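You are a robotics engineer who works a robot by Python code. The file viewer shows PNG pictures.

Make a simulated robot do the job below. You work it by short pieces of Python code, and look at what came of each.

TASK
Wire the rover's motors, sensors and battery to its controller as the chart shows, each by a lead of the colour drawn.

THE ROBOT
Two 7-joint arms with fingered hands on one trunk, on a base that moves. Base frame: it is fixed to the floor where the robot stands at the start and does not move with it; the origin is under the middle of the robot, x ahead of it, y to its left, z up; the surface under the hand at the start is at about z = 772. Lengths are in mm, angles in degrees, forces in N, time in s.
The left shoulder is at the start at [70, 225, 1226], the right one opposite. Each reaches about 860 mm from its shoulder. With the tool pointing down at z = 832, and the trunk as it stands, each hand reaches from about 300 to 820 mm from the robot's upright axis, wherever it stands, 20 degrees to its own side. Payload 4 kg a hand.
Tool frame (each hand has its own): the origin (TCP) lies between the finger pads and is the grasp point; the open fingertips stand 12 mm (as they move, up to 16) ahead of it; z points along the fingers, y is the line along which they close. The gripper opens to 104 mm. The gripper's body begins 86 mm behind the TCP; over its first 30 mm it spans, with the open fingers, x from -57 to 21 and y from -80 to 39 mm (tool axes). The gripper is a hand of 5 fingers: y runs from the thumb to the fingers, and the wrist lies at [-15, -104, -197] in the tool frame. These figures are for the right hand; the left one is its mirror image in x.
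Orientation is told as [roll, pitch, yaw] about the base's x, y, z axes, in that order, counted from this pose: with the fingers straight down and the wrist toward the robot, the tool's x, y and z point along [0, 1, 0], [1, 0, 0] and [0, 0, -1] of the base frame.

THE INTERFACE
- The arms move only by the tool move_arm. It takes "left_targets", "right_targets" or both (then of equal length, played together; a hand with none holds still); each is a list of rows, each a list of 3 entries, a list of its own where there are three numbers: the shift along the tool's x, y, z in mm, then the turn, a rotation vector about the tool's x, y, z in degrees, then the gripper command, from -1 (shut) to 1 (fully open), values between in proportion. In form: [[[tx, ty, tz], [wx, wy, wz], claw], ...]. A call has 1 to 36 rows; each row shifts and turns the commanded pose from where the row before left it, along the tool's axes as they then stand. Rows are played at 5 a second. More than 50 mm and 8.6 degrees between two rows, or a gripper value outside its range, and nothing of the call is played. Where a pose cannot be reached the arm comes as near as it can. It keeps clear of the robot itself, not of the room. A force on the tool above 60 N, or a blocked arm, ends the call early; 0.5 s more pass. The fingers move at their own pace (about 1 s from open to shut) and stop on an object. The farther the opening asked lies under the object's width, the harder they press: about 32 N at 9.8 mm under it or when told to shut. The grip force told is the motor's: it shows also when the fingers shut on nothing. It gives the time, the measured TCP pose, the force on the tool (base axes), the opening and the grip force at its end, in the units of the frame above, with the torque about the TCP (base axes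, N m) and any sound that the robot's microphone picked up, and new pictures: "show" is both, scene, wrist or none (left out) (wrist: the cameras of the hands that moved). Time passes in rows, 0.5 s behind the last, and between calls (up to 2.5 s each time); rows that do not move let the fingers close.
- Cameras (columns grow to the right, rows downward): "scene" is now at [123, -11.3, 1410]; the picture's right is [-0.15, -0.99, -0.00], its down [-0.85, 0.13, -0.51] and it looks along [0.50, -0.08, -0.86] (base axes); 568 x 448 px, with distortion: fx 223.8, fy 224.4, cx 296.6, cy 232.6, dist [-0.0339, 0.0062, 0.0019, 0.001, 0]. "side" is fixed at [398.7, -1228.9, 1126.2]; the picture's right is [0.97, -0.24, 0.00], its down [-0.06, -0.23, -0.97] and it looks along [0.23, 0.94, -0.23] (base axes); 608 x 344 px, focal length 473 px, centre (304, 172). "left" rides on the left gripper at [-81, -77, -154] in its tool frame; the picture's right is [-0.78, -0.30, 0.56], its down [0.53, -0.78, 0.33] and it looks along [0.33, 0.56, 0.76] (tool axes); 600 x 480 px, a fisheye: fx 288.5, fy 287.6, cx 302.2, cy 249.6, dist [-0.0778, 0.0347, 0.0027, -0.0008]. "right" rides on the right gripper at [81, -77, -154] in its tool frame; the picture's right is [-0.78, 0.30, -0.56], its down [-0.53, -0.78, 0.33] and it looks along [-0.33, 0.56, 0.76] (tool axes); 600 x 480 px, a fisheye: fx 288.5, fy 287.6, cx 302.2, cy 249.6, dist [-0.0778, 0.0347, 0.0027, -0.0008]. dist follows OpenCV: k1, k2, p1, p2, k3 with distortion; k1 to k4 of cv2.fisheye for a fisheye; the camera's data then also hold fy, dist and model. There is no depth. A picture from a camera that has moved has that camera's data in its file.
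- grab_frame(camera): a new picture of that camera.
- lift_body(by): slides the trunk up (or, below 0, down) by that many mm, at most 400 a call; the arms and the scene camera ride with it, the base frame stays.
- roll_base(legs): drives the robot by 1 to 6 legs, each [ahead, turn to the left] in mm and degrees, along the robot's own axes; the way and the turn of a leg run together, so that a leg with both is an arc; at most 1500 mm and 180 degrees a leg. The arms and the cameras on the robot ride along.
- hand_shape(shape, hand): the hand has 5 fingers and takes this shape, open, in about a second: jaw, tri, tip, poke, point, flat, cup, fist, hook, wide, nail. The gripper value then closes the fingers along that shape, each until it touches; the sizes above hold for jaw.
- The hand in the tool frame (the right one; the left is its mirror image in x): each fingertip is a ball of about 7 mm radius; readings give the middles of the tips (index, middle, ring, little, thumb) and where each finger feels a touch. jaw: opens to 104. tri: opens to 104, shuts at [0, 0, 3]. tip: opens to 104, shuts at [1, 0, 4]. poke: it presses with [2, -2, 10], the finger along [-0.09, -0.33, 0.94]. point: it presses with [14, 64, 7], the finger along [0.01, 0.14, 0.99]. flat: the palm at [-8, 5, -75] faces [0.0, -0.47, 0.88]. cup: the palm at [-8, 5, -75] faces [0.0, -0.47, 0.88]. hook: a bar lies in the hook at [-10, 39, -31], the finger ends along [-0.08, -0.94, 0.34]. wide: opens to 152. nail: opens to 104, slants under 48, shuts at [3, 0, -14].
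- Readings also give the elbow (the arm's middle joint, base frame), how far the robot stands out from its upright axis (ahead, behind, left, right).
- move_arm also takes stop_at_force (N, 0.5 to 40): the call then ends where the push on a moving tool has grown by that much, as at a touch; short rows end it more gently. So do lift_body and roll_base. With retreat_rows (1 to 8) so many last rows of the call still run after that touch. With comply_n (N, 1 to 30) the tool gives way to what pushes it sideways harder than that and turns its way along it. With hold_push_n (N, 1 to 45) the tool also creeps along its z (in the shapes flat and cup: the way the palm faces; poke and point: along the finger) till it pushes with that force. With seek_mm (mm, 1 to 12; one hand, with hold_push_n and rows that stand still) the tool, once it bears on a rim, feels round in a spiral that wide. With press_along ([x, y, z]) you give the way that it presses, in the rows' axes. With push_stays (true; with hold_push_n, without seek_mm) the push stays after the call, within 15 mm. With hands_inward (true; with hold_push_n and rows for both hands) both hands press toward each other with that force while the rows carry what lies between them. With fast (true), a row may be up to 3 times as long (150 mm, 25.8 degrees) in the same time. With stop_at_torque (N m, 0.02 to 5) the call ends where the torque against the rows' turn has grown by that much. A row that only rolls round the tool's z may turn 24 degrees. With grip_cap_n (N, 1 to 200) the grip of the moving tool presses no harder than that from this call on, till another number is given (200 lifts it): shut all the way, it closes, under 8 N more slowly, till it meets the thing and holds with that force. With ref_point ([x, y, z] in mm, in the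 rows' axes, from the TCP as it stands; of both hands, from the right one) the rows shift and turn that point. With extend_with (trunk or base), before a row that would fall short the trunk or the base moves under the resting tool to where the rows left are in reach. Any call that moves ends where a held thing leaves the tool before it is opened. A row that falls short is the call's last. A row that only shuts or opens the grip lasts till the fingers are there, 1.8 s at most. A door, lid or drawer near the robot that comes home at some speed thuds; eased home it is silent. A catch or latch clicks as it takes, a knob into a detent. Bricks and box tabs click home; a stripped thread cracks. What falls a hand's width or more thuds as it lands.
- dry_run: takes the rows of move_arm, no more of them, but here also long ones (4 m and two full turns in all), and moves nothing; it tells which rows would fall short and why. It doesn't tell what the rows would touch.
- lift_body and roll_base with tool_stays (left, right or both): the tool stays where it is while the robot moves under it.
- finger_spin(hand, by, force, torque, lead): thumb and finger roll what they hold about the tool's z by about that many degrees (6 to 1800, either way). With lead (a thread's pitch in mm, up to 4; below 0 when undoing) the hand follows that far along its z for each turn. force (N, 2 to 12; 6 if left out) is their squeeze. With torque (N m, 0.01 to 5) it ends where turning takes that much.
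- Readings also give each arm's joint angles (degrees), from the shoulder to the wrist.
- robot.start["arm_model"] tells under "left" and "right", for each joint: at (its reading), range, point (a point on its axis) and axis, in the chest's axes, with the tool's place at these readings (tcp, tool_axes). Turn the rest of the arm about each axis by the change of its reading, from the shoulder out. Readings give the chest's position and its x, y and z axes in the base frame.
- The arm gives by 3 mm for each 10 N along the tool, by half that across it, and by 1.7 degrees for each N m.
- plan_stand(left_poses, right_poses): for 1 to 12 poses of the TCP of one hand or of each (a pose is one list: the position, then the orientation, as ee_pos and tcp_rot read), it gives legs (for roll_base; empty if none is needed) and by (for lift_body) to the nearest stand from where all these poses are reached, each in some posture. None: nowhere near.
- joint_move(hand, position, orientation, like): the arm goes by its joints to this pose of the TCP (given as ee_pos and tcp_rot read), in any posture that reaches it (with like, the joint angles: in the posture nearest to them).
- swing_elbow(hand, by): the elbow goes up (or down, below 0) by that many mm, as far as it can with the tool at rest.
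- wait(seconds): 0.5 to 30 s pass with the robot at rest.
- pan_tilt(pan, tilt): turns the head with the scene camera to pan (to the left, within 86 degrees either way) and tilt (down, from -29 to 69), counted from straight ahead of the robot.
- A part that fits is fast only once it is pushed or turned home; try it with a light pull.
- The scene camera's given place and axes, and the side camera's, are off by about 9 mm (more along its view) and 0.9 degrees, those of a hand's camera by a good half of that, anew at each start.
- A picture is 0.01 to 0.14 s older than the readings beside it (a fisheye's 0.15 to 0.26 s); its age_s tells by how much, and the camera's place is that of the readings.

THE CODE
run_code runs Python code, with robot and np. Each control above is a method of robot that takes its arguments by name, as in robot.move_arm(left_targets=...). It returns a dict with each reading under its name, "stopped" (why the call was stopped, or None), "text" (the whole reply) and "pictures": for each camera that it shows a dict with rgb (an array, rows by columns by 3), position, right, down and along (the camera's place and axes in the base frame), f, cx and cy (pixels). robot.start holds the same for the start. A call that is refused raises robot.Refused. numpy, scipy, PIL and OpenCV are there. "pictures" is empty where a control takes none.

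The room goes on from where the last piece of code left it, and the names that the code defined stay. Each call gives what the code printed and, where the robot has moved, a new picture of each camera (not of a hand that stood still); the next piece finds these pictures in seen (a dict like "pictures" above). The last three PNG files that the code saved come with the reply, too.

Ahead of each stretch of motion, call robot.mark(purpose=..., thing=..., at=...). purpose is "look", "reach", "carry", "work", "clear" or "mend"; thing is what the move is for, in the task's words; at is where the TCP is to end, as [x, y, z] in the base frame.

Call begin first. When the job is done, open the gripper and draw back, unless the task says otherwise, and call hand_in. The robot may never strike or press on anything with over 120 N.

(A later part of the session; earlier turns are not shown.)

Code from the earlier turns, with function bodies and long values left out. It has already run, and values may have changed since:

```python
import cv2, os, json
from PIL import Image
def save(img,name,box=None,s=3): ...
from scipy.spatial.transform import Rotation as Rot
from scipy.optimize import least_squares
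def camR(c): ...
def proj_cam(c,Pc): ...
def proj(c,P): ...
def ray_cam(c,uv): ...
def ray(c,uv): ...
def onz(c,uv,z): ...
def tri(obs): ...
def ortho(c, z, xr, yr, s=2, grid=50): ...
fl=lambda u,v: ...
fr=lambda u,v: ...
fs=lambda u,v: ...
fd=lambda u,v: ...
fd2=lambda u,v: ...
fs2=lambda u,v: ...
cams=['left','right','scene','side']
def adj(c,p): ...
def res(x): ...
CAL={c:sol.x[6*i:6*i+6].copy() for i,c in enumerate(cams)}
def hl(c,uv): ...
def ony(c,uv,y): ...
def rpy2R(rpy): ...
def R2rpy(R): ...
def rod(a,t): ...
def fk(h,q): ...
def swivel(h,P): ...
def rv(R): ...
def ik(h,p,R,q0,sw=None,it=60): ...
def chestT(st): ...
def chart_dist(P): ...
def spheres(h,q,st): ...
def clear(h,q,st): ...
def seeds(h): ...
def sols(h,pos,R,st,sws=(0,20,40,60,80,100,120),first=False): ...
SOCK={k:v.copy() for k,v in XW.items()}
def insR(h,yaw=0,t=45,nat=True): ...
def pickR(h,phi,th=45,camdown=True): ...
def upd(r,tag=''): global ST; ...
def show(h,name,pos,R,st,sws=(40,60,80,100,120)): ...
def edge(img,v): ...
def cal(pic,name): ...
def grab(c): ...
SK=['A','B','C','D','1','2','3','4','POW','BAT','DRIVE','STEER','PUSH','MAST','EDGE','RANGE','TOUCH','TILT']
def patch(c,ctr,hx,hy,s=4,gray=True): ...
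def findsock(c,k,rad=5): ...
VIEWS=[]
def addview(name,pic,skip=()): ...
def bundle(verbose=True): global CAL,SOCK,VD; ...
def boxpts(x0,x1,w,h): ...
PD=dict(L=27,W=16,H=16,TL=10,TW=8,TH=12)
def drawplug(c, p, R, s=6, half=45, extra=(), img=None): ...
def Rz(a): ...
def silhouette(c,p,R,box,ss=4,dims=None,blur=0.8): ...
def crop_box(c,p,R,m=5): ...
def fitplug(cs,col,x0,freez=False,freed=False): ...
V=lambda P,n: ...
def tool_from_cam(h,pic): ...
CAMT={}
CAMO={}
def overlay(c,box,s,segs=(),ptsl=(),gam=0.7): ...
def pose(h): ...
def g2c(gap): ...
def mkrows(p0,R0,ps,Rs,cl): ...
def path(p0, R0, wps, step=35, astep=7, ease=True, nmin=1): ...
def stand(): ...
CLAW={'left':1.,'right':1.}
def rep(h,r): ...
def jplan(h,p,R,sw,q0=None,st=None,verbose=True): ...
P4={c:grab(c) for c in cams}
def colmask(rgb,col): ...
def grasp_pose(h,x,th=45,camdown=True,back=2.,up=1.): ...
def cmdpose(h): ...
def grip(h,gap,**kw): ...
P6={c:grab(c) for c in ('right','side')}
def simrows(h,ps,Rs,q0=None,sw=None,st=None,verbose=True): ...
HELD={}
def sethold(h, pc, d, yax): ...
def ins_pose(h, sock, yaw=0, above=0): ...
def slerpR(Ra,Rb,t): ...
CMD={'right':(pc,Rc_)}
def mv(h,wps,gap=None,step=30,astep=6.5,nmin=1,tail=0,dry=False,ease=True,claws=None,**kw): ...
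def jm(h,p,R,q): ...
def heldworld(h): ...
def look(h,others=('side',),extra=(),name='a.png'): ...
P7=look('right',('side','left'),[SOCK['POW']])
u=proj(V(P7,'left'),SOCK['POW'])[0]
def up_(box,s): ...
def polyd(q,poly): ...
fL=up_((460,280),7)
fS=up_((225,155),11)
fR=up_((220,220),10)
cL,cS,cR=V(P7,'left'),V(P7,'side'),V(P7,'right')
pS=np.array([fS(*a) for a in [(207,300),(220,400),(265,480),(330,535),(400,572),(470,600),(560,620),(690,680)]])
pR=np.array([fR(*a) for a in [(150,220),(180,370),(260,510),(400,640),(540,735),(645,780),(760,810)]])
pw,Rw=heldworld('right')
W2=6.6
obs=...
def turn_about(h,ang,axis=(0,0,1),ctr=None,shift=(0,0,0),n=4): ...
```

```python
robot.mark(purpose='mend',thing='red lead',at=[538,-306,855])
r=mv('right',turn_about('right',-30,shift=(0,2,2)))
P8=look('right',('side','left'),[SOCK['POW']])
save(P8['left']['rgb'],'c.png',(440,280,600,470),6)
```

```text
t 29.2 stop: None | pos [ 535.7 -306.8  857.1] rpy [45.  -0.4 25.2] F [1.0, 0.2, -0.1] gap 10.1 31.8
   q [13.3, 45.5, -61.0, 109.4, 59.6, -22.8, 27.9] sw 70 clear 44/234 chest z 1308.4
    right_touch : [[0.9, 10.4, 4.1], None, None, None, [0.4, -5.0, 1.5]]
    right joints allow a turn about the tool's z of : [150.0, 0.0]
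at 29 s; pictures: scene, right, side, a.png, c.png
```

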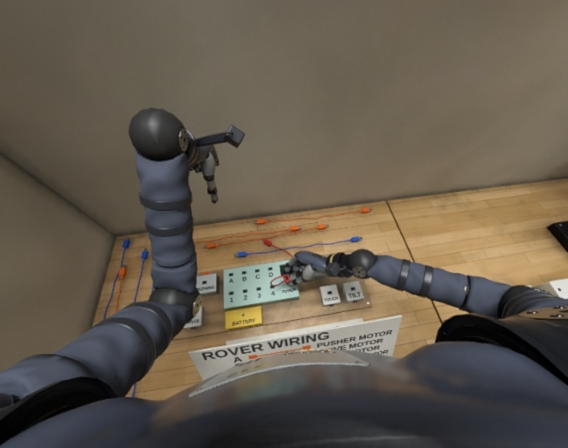

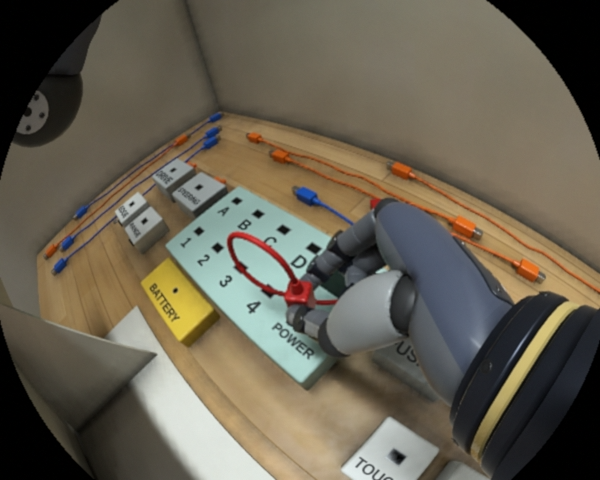

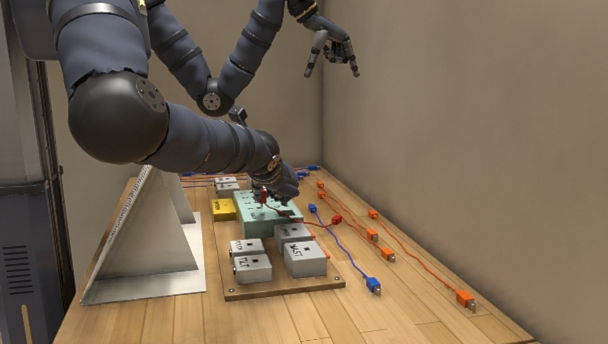

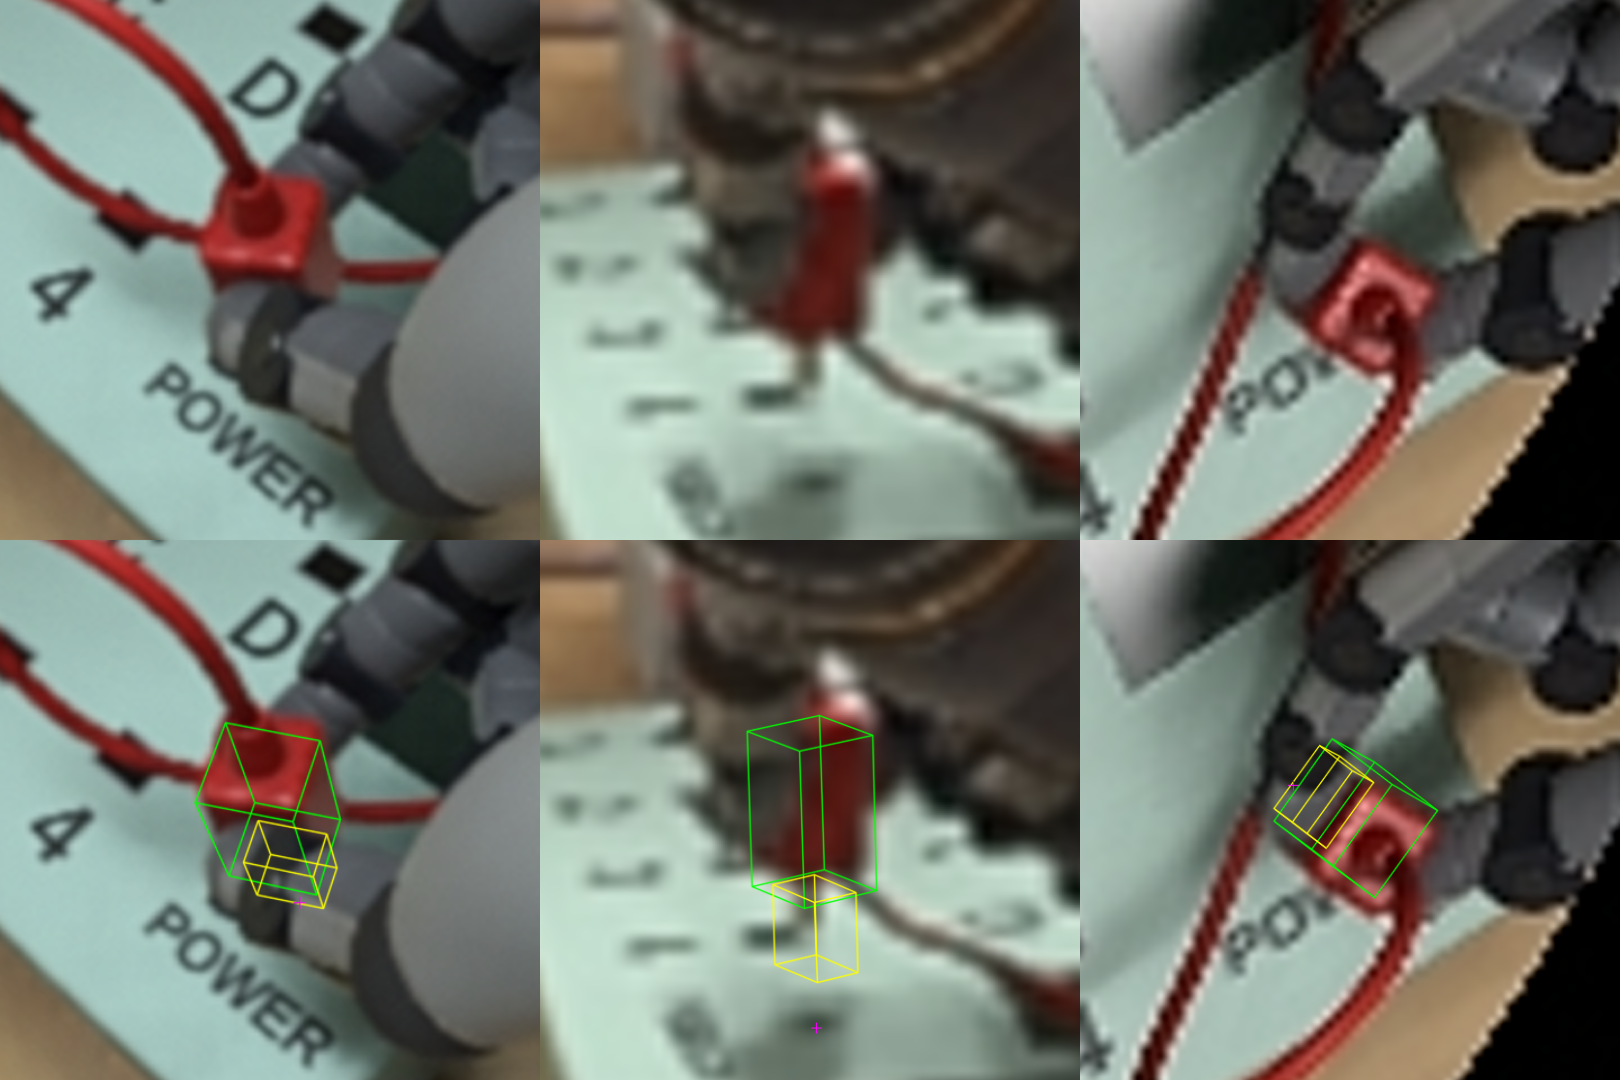

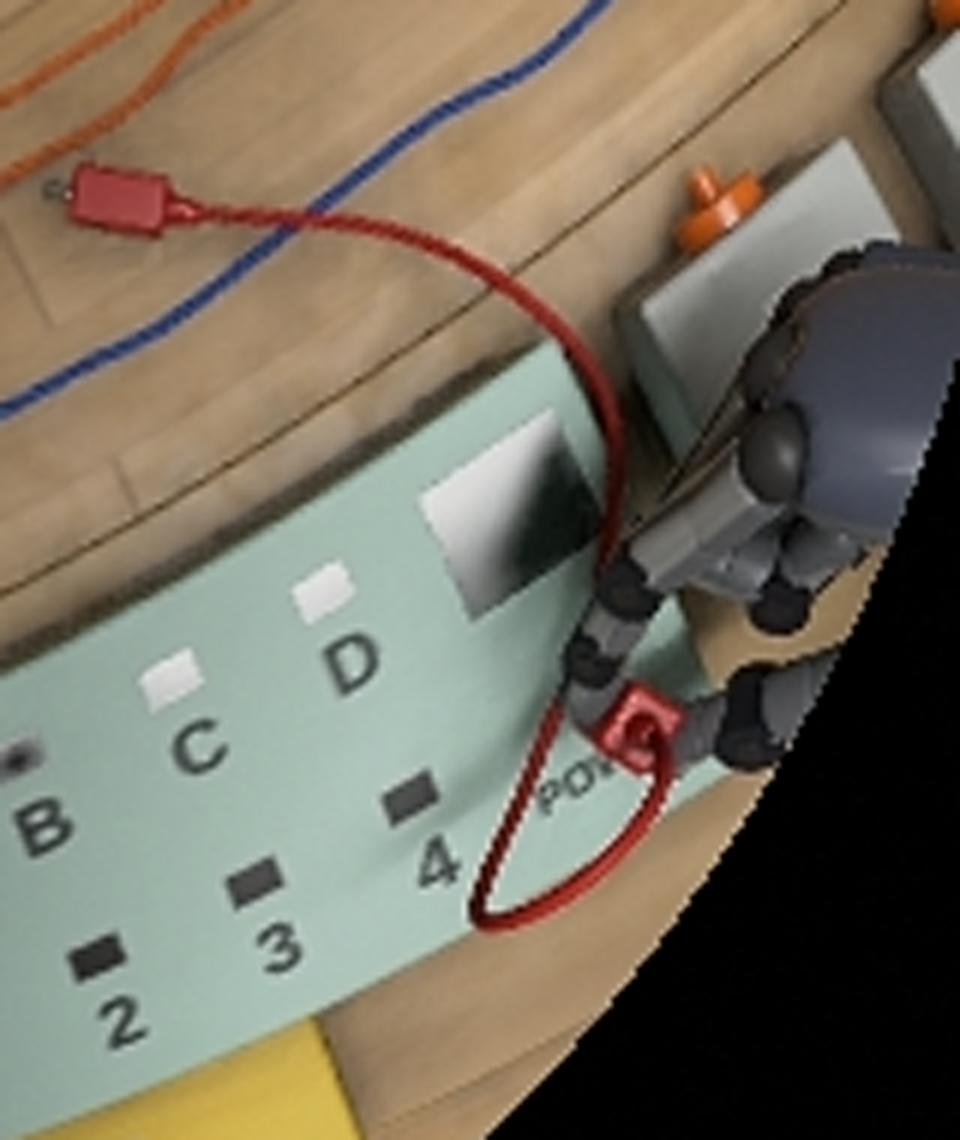

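```python
print(list(addview('right',P8['right'],skip=('POW','4','3'))),list(addview('left',P8['left'],skip=('POW',))))
bundle()
def crop(pic,box,s,gam=0.75):
    u0,v0,u1,v1=box; im=np.clip(255*(pic['rgb'][v0:v1,u0:u1]/255.)**gam,0,255).astype(np.uint8); return cv2.resize(im,None,fx=s,fy=s,interpolation=cv2.INTER_CUBIC)
Image.fromarray(np.hstack([crop(P8['right'],(275,268,325,318),16),crop(P8['side'],(250,183,277,216),24)[:792].tolist()+[[[0,0,0]]*648]*8]).astype(np.uint8)).save('a.png')
```

```text
['A', 'B', 'C', 'D', '1', '2', 'BAT', 'STEER'] ['A', 'B', 'C', 'D', '2', '3', '4', 'STEER']
rms 0.6187433975225093
left [ 1.2   2.57  7.07 -0.46  0.51 -0.24]
right [-2.73  1.33 -4.13  0.06  0.3   0.24]
scene [ 1.49  2.89 -1.27 -0.07  0.19 -0.16]
side [-0.03 -2.05 -4.26  0.03 -0.18  0.07]
{'A': [595.0, -127.0, 812.6], 'B': [594.9, -169.0, 812.6], 'C': [595.0, -211.1, 812.6], 'D': [594.8, -252.9, 812.6], '1': [535.1, -126.9, 812.6], '2': [535.0, -168.9, 812.6], '3': [534.9, -210.9, 812.6], '4': [534.8, -252.8, 812.6], 'POW': [534.7, -301.8, 812.6], 'BAT': [468.9, -156.8, 794.9], 'DRIVE': [584.3, 57.9, 808.5], 'STEER': [584.2, -42.1, 808.5], 'PUSH': [583.4, -391.8, 808.5], 'MAST': [583.4, -491.6, 808.5], 'EDGE': [492.4, 68.0, 800.9], 'RANGE': [492.3, -7.1, 800.9], 'TOUCH': [491.3, -426.6, 800.9], 'TILT': [491.1, -501.5, 800.9]}
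at 29 s; pictures: a.png
```

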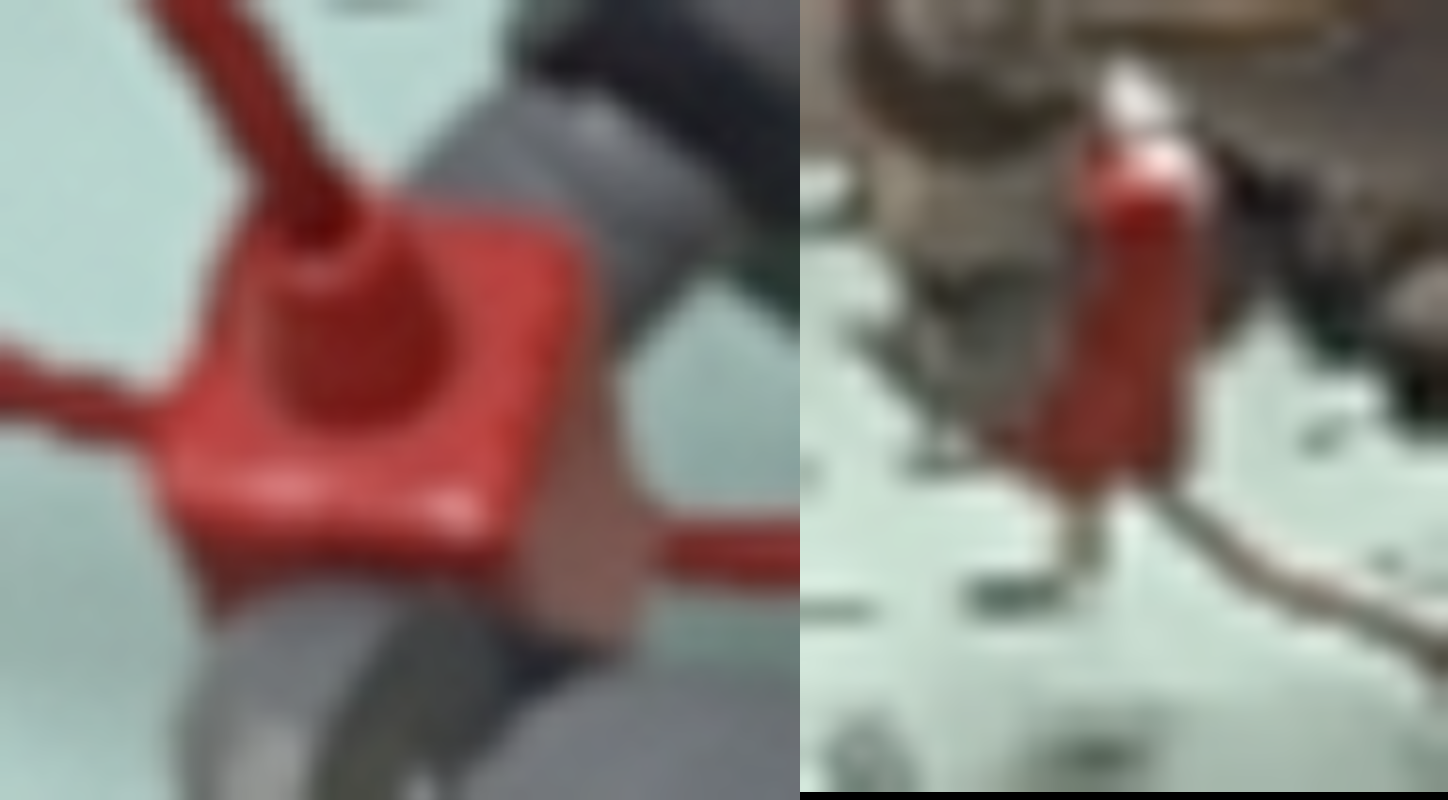

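```python
NOM={'A':(0,0,0),'B':(0,-42,0),'C':(0,-84,0),'D':(0,-126,0),'1':(-60,0,0),'2':(-60,-42,0),'3':(-60,-84,0),'4':(-60,-126,0),'POW':(-60,-175,0),'BAT':(-126.2,-30,-18),
 'DRIVE':(-11,185,-4),'STEER':(-11,85,-4),'PUSH':(-11,-265,-4),'MAST':(-11,-365,-4),'EDGE':(-103,195,-12),'RANGE':(-103,120,-12),'TOUCH':(-103,-300,-12),'TILT':(-103,-375,-12)}
BRD=np.array([596,-127,813.5,0.])
def bundle(verbose=True,sp=0.8,sr=0.15):
    global SOCK,CAL,VD,BRD
    n=len(VIEWS)
    def unpack(x):
        C={c:x[6*i:6*i+6] for i,c in enumerate(cams)}; b=x[24:28]; Q=Rz(b[3])
        return C,{k:b[:3]+Q@np.array(NOM[k]) for k in SK},x[28:].reshape(-1,6)
    def res(x):
        C,X,D=unpack(x); r=[]
        for (nm,pic,o),d in zip(VIEWS,D):
            c=adj(pic,C[nm]+d); r+=list(((proj(c,np.array([X[k] for k in o]))-np.array(list(o.values())))/(0.25 if nm!='side' else 0.6)).ravel())
            r+=list(d[:3]/sp)+list(d[3:]/sr)
        for i,c in enumerate(cams):
            s=0.55 if i<2 else 1; r+=list(C[c][:3]/(6*s))+list(C[c][3:]/(0.6*s))
        return np.array(r)
    x0=np.r_[np.concatenate([CAL[c] for c in cams]),BRD,np.zeros(6*n)]
    so=least_squares(res,x0,loss='soft_l1',x_scale='jac',max_nfev=15)
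    C,X,VD=unpack(so.x); CAL={c:C[c].copy() for c in C}; SOCK={k:X[k] for k in X}; BRD=so.x[24:28].copy()
    if verbose:
        print('rms %.2f'%np.sqrt(np.mean(so.fun**2)),'board',BRD)
        for c in cams[:2]: print(c,CAL[c])
bundle()
for (nm,pic,o),d in zip(VIEWS,VD):
    c=adj(pic,CAL[nm]+d); e=proj(c,np.array([SOCK[k] for k in o]))-np.array(list(o.values())); print(nm,len(o),d,'res',np.sqrt((e**2).mean()).round(2),np.abs(e).max().round(2))
```

```text
rms 0.45 board [ 596.49 -126.34  812.84   -0.14]
left [ 0.72  2.94  6.17 -0.25  0.33 -0.28]
right [-2.32  0.05 -3.89  0.07  0.28  0.23]
left 6 [-0.15  0.11  0.19 -0.01 -0.07  0.01] res 0.1 0.23
right 16 [-0.24 -0.13  0.28  0.05 -0.01  0.06] res 0.04 0.11
scene 15 [-0.07  0.01 -0.05  0.    0.01  0.01] res 0.04 0.09
left 9 [ 0.73  0.19  0.22 -0.1   0.03 -0.04] res 0.19 0.54
right 17 [ 0.28 -0.13 -0.05  0.05  0.05  0.07] res 0.05 0.14
scene 17 [-0.01  0.01 -0.08 -0.01  0.01  0.01] res 0.04 0.09
left 14 [-0.29  0.48  0.25  0.02  0.02  0.06] res 0.11 0.34
right 9 [-0.01 -0.32 -0.1   0.07 -0.04  0.04] res 0.2 0.82
scene 15 [ 0.02 -0.   -0.1  -0.01 -0.   -0.02] res 0.06 0.13
left 8 [ 0.27  0.27 -0.22 -0.08  0.13  0.01] res 0.05 0.14
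right 6 [ 0.04  0.54  0.04 -0.1   0.05 -0.06] res 0.31 0.74
scene 16 [ 0.   -0.01  0.17  0.02 -0.   -0.01] res 0.06 0.12
side 18 [ 0.01 -0.03 -0.06  0.   -0.01 -0.  ] res 0.14 0.28
left 10 [-0.29 -0.62 -0.26  0.04 -0.01 -0.07] res 0.18 0.44
scene 15 [ 0.07  0.03  0.03 -0.01  0.   -0.01] res 0.06 0.12
right 11 [ 0.32  0.11 -0.23  0.01  0.22  0.1 ] res 0.06 0.2
right 8 [-0.58  0.   -0.07 -0.07 -0.28 -0.46] res 0.06 0.12
left 8 [-0.06 -0.38  0.    0.07 -0.02 -0.02] res 0.18 0.44
at 29 s; pictures: none, as the robot has not moved
```

```python
def pnp(name,pic,skip=(),verbose=True):
    c=cal(pic,name); d=np.zeros(6); o={}
    for it in range(2):
        cc=adj(pic,CAL[name]+d); o={}
        for k in SK:
            if k in skip or k in FILLED: continue
            f=findsock(cc,k)
            if f is not None: o[k]=f[0]
        if not o: break
        def res(d):
            return np.r_[((proj(adj(pic,CAL[name]+d),np.array([SOCK[k] for k in o]))-np.array(list(o.values())))/0.15).ravel(),d[:3]/0.8,d[3:]/0.25]
        so=least_squares(res,d,loss='soft_l1'); d=so.x
    if verbose: print('pnp',name,list(o),d, 'res %.2f'%(np.abs(so.fun[:-6]).max()*0.15) if o else '')
    return adj(pic,CAL[name]+d)
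FILLED=set()
def true_tool(h,c):
    # tool pose that goes with a board-fitted camera c
    p=CAL[h]; Rn=camR(c)@Rot.from_rotvec(np.radians(p[3:6])).as_matrix().T
    pos=np.array(c['position'])-Rn@p[:3]; R=Rn@CAMT[h].T; return pos-R@CAMO[h],R
def fitheld(h,c,kp,extra=(),verbose=True):
    # kp: [(pixel, point in plug frame, sigma)] in hand camera c; extra: [(cam,pixel,point,sigma)]
    pt,Rt=true_tool(h,c); pc,Rp=HELD[h]
    def un(v): return pc+Rp@v[:3],Rp@Rot.from_rotvec(np.radians(v[3:])).as_matrix()
    def res(v):
        a,B=un(v); r=[]
        for cc,uv,X,s in [(c,)+tuple(k) for k in kp]+list(extra): r+=list((proj(cc,pt+Rt@(a+B@np.array(X,float)))[0]-uv)/s)
        return np.r_[r,v[0]/1.0,v[1:3]/2,v[3:]/8]
    so=least_squares(res,np.zeros(6),loss='soft_l1'); HELD[h]=un(so.x)
    if verbose: print('held change',so.x,'res',so.fun[:-6].round(1))
    return pt+Rt@HELD[h][0],Rt@HELD[h][1]
cR=pnp('right',P8['right'],skip=('POW','4','3')); cS=V(P8,'side')
fR=up_((275,268),16); fS=lambda u,v:up_((250,183),24)(u-800,v)
w=7.0
pw,Rw=fitheld('right',cR,[(fR(245,190),(-13,w,-w),1),(fR(600,222),(-13,w,w),.6),(fR(520,565),(-13,-w,w),.6),(fR(145,490),(-13,-w,-w),.6),(fR(355,338),(-13,0,0),.5),(fR(318,235),(-23,0,0),.4),(fR(660,540),(13,w,w),.6)],
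   [(cS,fS(1083,575),(22,0,0),1.0)])
print(pw,Rw[:,0],'pin end - socket',pw+22*Rw[:,0]-SOCK['POW']); print(HELD['right'])
PD.update(H=14.5)
Image.fromarray(np.hstack([drawplug(cR,pw,Rw,14,26)[1],cv2.resize(drawplug(cS,pw,Rw,20,18,extra=[SOCK['POW'],pw+22*Rw[:,0]])[1],(728,728))])).save('a.png')
```

```text
pnp right ['A', 'B', 'C', 'D', '1', '2', 'BAT', 'DRIVE', 'STEER', 'EDGE', 'RANGE'] [-0.06 -0.32  0.12 -0.12 -0.38 -0.5 ] res 0.09
held change [-1.24  0.96 -0.68 -2.63 -1.5  -0.46] res [ 0.4  0.7 -3.   1.9 -3.3 -3.4  1.6 -0.5  1.5  3.1  0.  -0.2 -0.2 -0.4  0.5 -0.2]
[ 535.91 -301.17  852.59] [ 0.01 -0.02 -1.  ] pin end - socket [ 0.09 -0.51 17.77]
(array([-0.39,  2.89,  6.1 ]), array([[-0.73,  0.03, -0.69],
       [-0.01,  1.  ,  0.05],
       [ 0.69,  0.04, -0.72]]))
at 29 s; pictures: a.png
```

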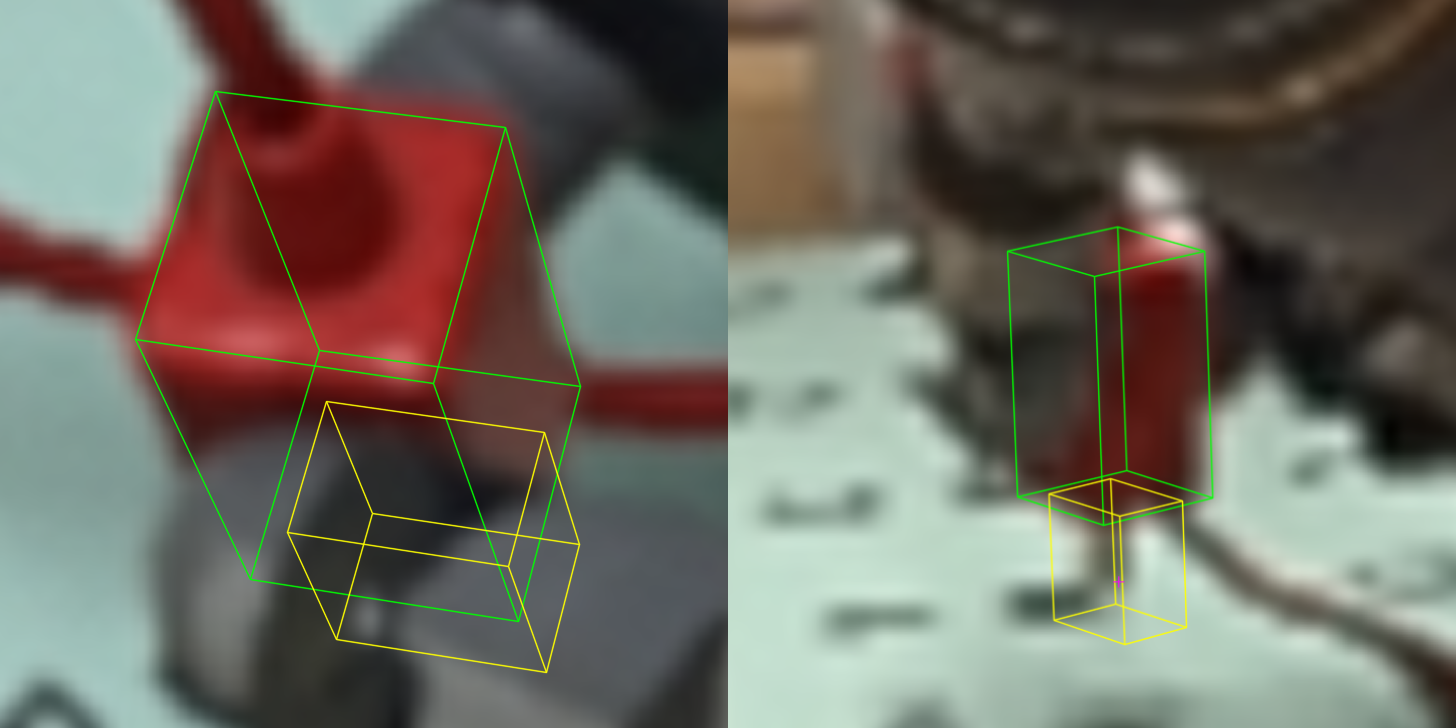

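```python
def gridcrop(pic,box,s,gam=0.7):
    im=crop(pic,box,s,gam); return im
Image.fromarray(np.hstack([crop(P6['right'],(135,105,255,270),7,0.6),crop(P4['right'],(45,130,130,230),11,0.6)[:1100].tolist()+[[[0,0,0]]*935]*55]).astype(np.uint8)).save('a.png')
```

```text
at 29 s; pictures: a.png
```

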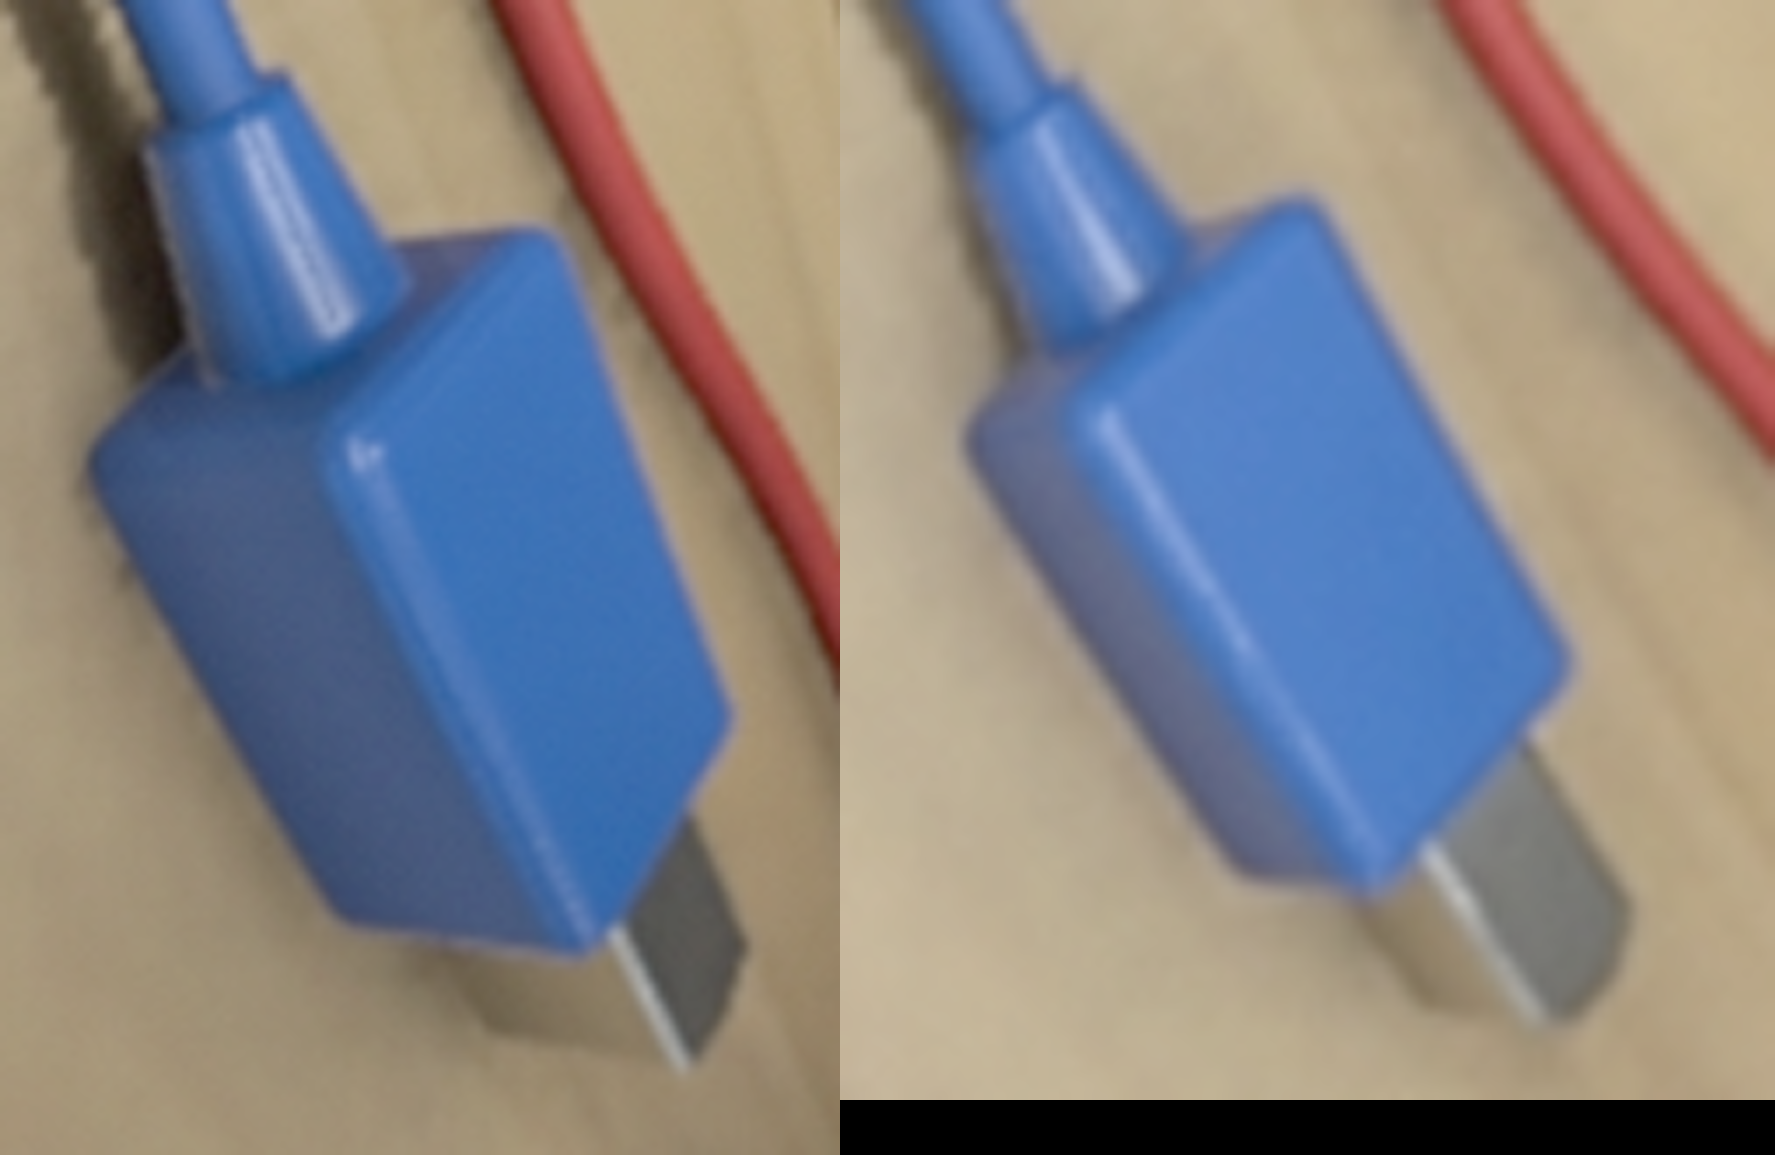

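```python
f1=up_((135,105),7); f2=lambda u,v:up_((45,130),11)(u-840,v)
k1=[(555,222),(325,440),(82,462),(340,922),(585,962),(740,718),(688,1072),(748,945),(495,1030),(215,108),(300,325)]
k2=[(1318,185),(1070,410),(958,432),(1238,880),(1372,900),(1585,665),(1545,1028),(1635,905),(1432,1005),(1022,112),(1115,295)]
def model(d):
    L,W,H,TL,TW,TH,RL=d; l,w,h=L/2,W/2,H/2
    return np.array([(-l,w,h),(-l,-w,h),(-l,-w,-h),(l,-w,-h),(l,-w,h),(l,w,h),(l+TL,-TW/2,TH/2),(l+TL,TW/2,TH/2),(l+TL,-TW/2,-TH/2),(-l-RL,0,0),(-l,0,0)])
def res(v):
    X=model(v[4:])@Rz(v[3]).T+v[:3]
    return np.r_[(proj(V(P6,'right'),X)-[f1(*a) for a in k1]).ravel(),(proj(V(P4,'right'),X)-[f2(*a) for a in k2]).ravel()]
so=least_squares(res,[679,-573,769,-90,26,14,15,12,8,12,10]); print(so.x,np.abs(so.fun).max())
```

```text
[ 677.47 -571.72  768.47  -90.53   26.86   15.08   14.19   11.93    7.65   11.51   10.28] 1.5844062943776578
at 29 s; pictures: none, as the robot has not moved
```

```python
PD.update(L=27,W=15,H=14.6,TL=13,TW=7.7,TH=11.5)
w=7.5;hh=7.3;l=13.5
pw,Rw=fitheld('right',cR,[(fR(245,180),(-l,w,-hh),1),(fR(605,218),(-l,w,hh),.6),(fR(515,570),(-l,-w,hh),.6),(fR(140,505),(-l,-w,-hh),.6),(fR(355,338),(-l,0,0),.6),(fR(318,230),(-l-10.3,0,0),.6),(fR(662,545),(l,w,hh),.6)],
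   [(cS,fS(1083,575),(22.5,0,0),.7)])
print(pw,Rw[:,0],'pin end - socket',pw+22.5*Rw[:,0]-SOCK['POW']); print(HELD['right'])
Image.fromarray(np.hstack([drawplug(cR,pw,Rw,14,26)[1],cv2.resize(drawplug(cS,pw,Rw,20,18,extra=[SOCK['POW'],pw+22.5*Rw[:,0]])[1],(728,728))])).save('a.png')
```

```text
held change [-0.52 -0.68  0.2  -0.73  0.82 -0.28] res [ 0.   0.7 -2.4  1.4 -1.8 -2.5  1.  -0.8  1.3  2.7  0.3 -0.  -0.  -0.4  0.2 -0.2]
[ 535.41 -301.66  853.12] [ 0.   -0.01 -1.  ] pin end - socket [-0.66 -0.78 17.78]
(array([-0.17,  2.23,  5.57]), array([[-0.72,  0.03, -0.7 ],
       [-0.01,  1.  ,  0.06],
       [ 0.7 ,  0.05, -0.71]]))
at 29 s; pictures: a.png
```

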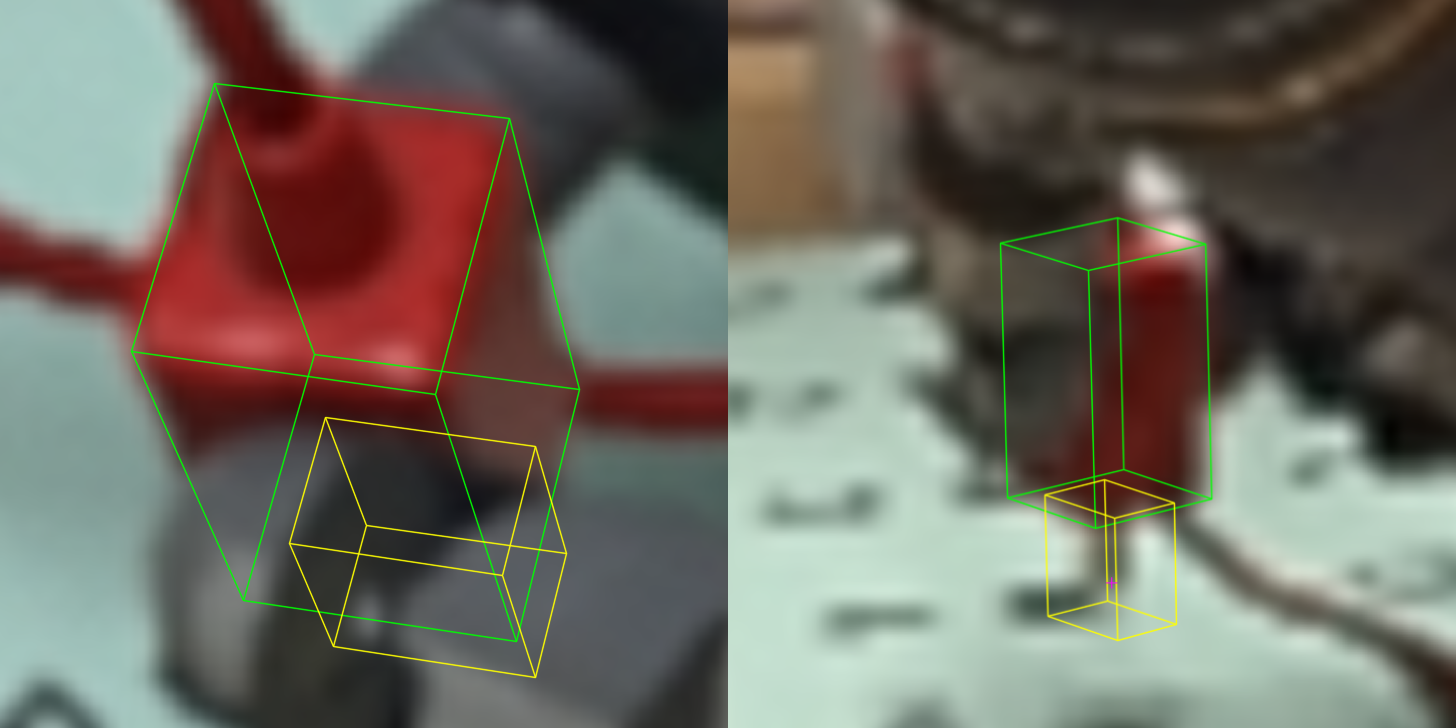

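```python
def down_rows(h,dxy,dz_list,Rnew=None,ctr=None):
    p,R=CMD[h]; ps=[];Rs=[]; z=0; Rn=R if Rnew is None else Rnew
    for i,dz in enumerate(dz_list):
        z+=dz; t=min(1,(i+1)/2); ps.append(p+[dxy[0]*t,dxy[1]*t,-z]); Rs.append(slerpR(R,Rn,t))
    return ps,Rs
def play(h,ps,Rs,gap=None,**kw):
    c=CLAW[h] if gap is None else g2c(gap)
    r=upd(robot.move_arm(**{h+'_targets':mkrows(*CMD[h],ps,Rs,[c]*len(ps))},**kw),'play'); CLAW[h]=c; CMD[h]=(ps[-1],Rs[-1])
    if r['stopped'] or any(k in kw for k in('hold_push_n','comply_n','seek_mm')): CMD[h]=cmdpose(h)
    rep(h,r); return r
z0=pose('right')[0][2]
robot.mark(purpose='work',thing='red lead',at=(CMD['right'][0]+[0,0,-27]).tolist())
r=play('right',*down_rows('right',(0.7,0.8),[5,5,4,2,2,2,2,2,1.5,1.5,1]),stop_at_force=8)
print('went down',z0-pose('right')[0][2],CMD['right'][0]); print(r['text'][-300:])
P9=look('right',('side','left'),[SOCK['POW']])
```

```text
t 32.1 stop: stopped in row 11 (right hand): the force on the tool changed by as much as was asked; the commanded pose now lies on the row's line, as far along as the tool got | pos [ 537.3 -306.3  835.1] rpy [44.9 -0.5 25.1] F [1.5, 0.4, 1.5] gap 9.7 32.1
   q [14.2, 44.1, -63.5, 105.0, 62.7, -19.8, 23.6] sw 71 clear 46/232 chest z 1308.3
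    right_touch : [[1.6, 11.9, 3.4], None, None, None, [2.6, -5.2, 3.1]]
    right joints allow a turn about the tool's z of : [160.0, 0.0]
    stopped in row 11 (right hand) : the force on the tool changed by as much as was asked; the commanded pose now lies on the row's line, as far along as the tool got
went down 21.977184293743903 [ 535.96 -304.65  832.84]
 [200.3, -279.4, 1308.3]
chest axes: [[0.9999, -0.0126, -0.0002], [0.0126, 0.9999, 0.0], [0.0002, 0.0, 1.0]]
head pan, tilt: [-8.7, 59.6]
stopped in row 11 (right hand): the force on the tool changed by as much as was asked; the commanded pose now lies on the row's line, as far along as the tool got
at 32 s; pictures: scene, right, side, a.png
```

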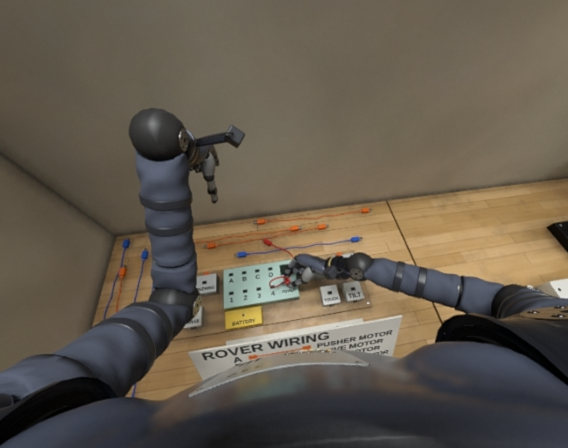

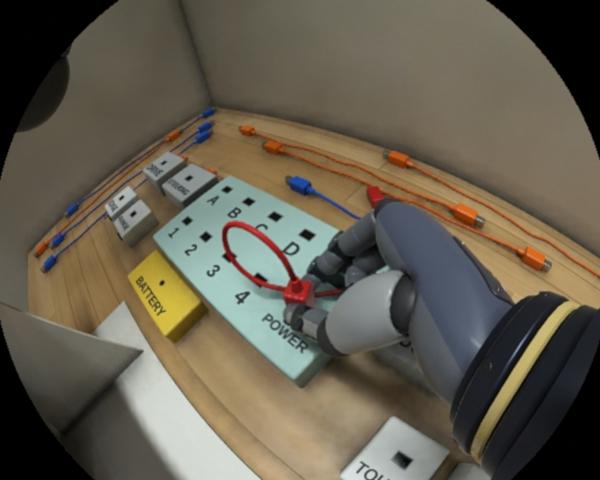

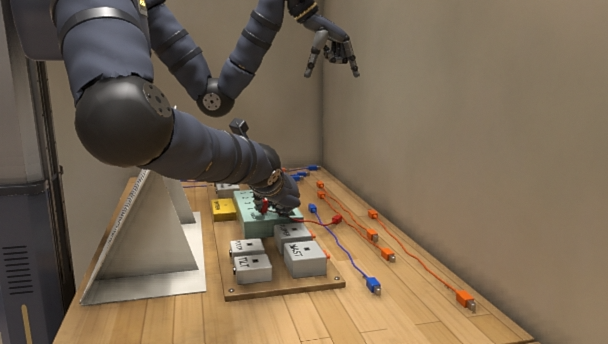

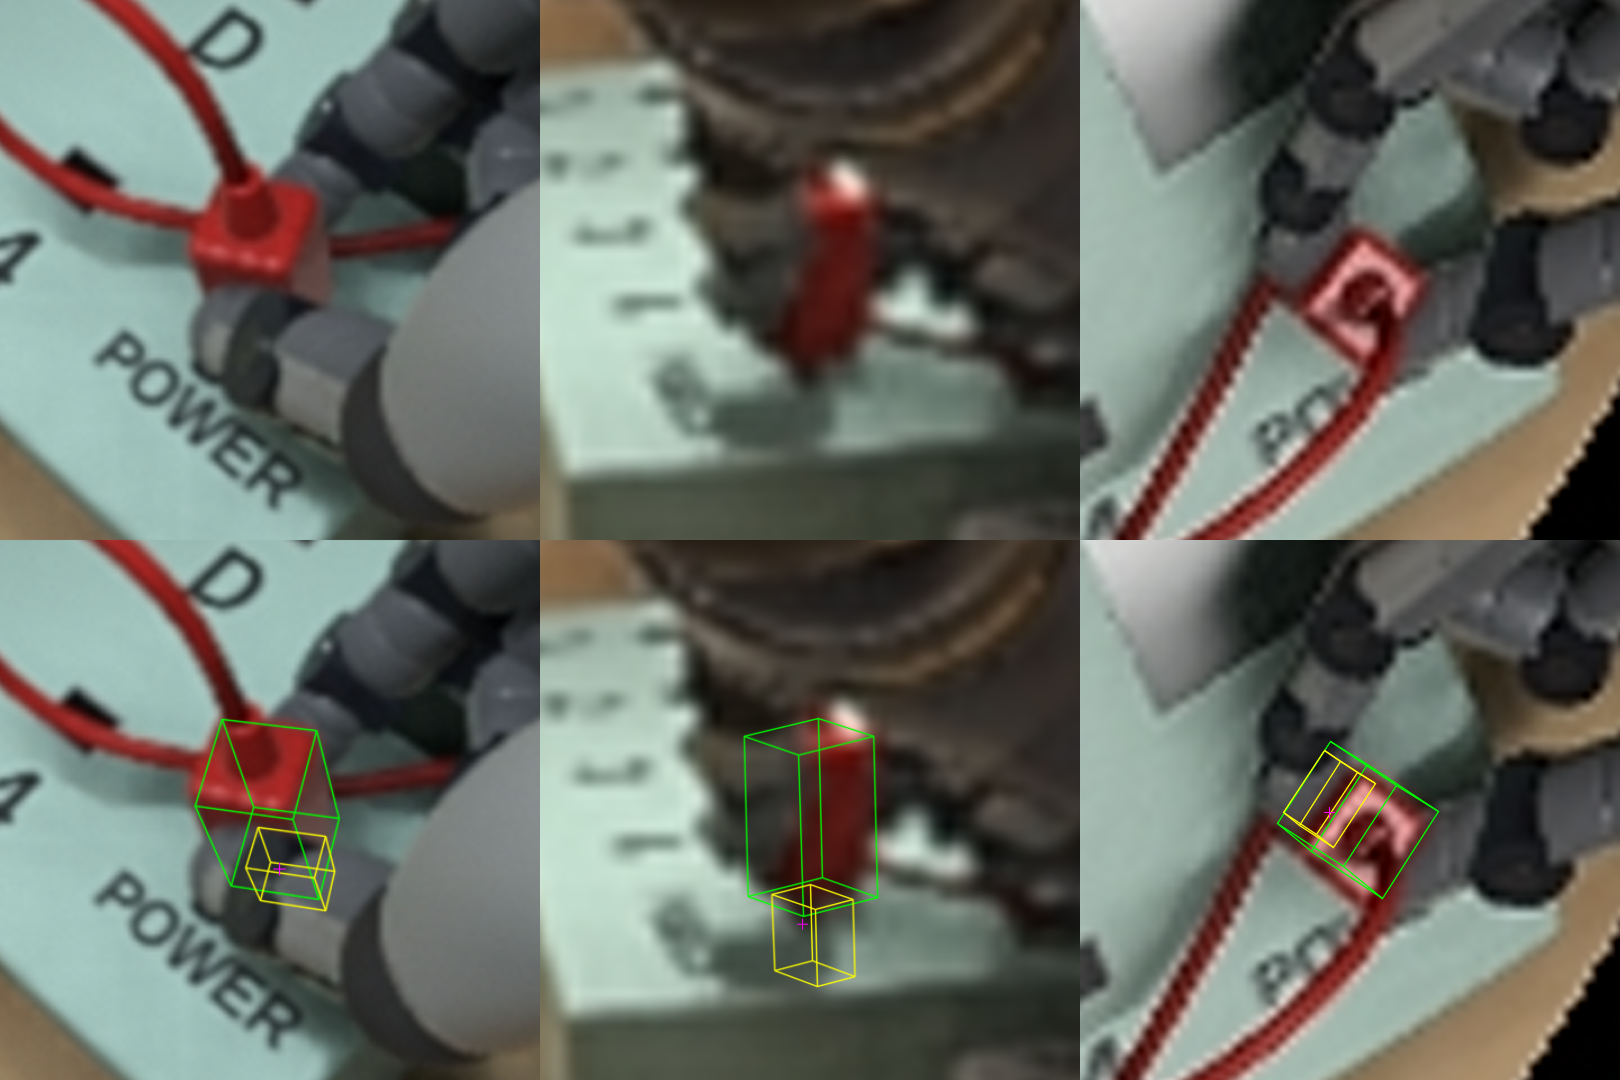

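```python
def press(h,n=18,rows=6,**kw):
    p,R=CMD[h]; d=(R.T@np.array([0,0,-1.])).round(4).tolist(); z0=pose(h)[0][2]
    r=upd(robot.move_arm(**{h+'_targets':[[[0,0,0],[0,0,0],CLAW[h]]]*rows},hold_push_n=n,press_along=d,**kw),'press'); CMD[h]=cmdpose(h); rep(h,r)
    print('   sank %.1f'%(z0-pose(h)[0][2]),'cmd',CMD[h][0]); return r
r=press('right',18,6)
P9=look('right',('side','left'),[SOCK['POW']])
```

```text
t 33.4 stop: None | pos [ 536.6 -306.1  828. ] rpy [45.3 -1.1 25.1] F [-0.5, -3.2, 16.2] gap 11.1 32.1
   q [15.1, 44.0, -65.3, 103.3, 66.0, -17.6, 20.5] sw 72 clear 49/231 chest z 1309.2
    left_mean force : [-0.02, -0.02, 0.27]
    right_mean force : [-0.35, -2.27, 10.96]
    right_touch : [[1.0, 10.9, 3.0], None, None, None, [2.9, -4.7, 1.8]]
    right joints allow a turn about the tool's z of : [160.0, 0.0]
    heard : snap
   sank 7.1 cmd [ 535.46 -306.05  818.95]
at 33 s; pictures: scene, right, side, a.png
```

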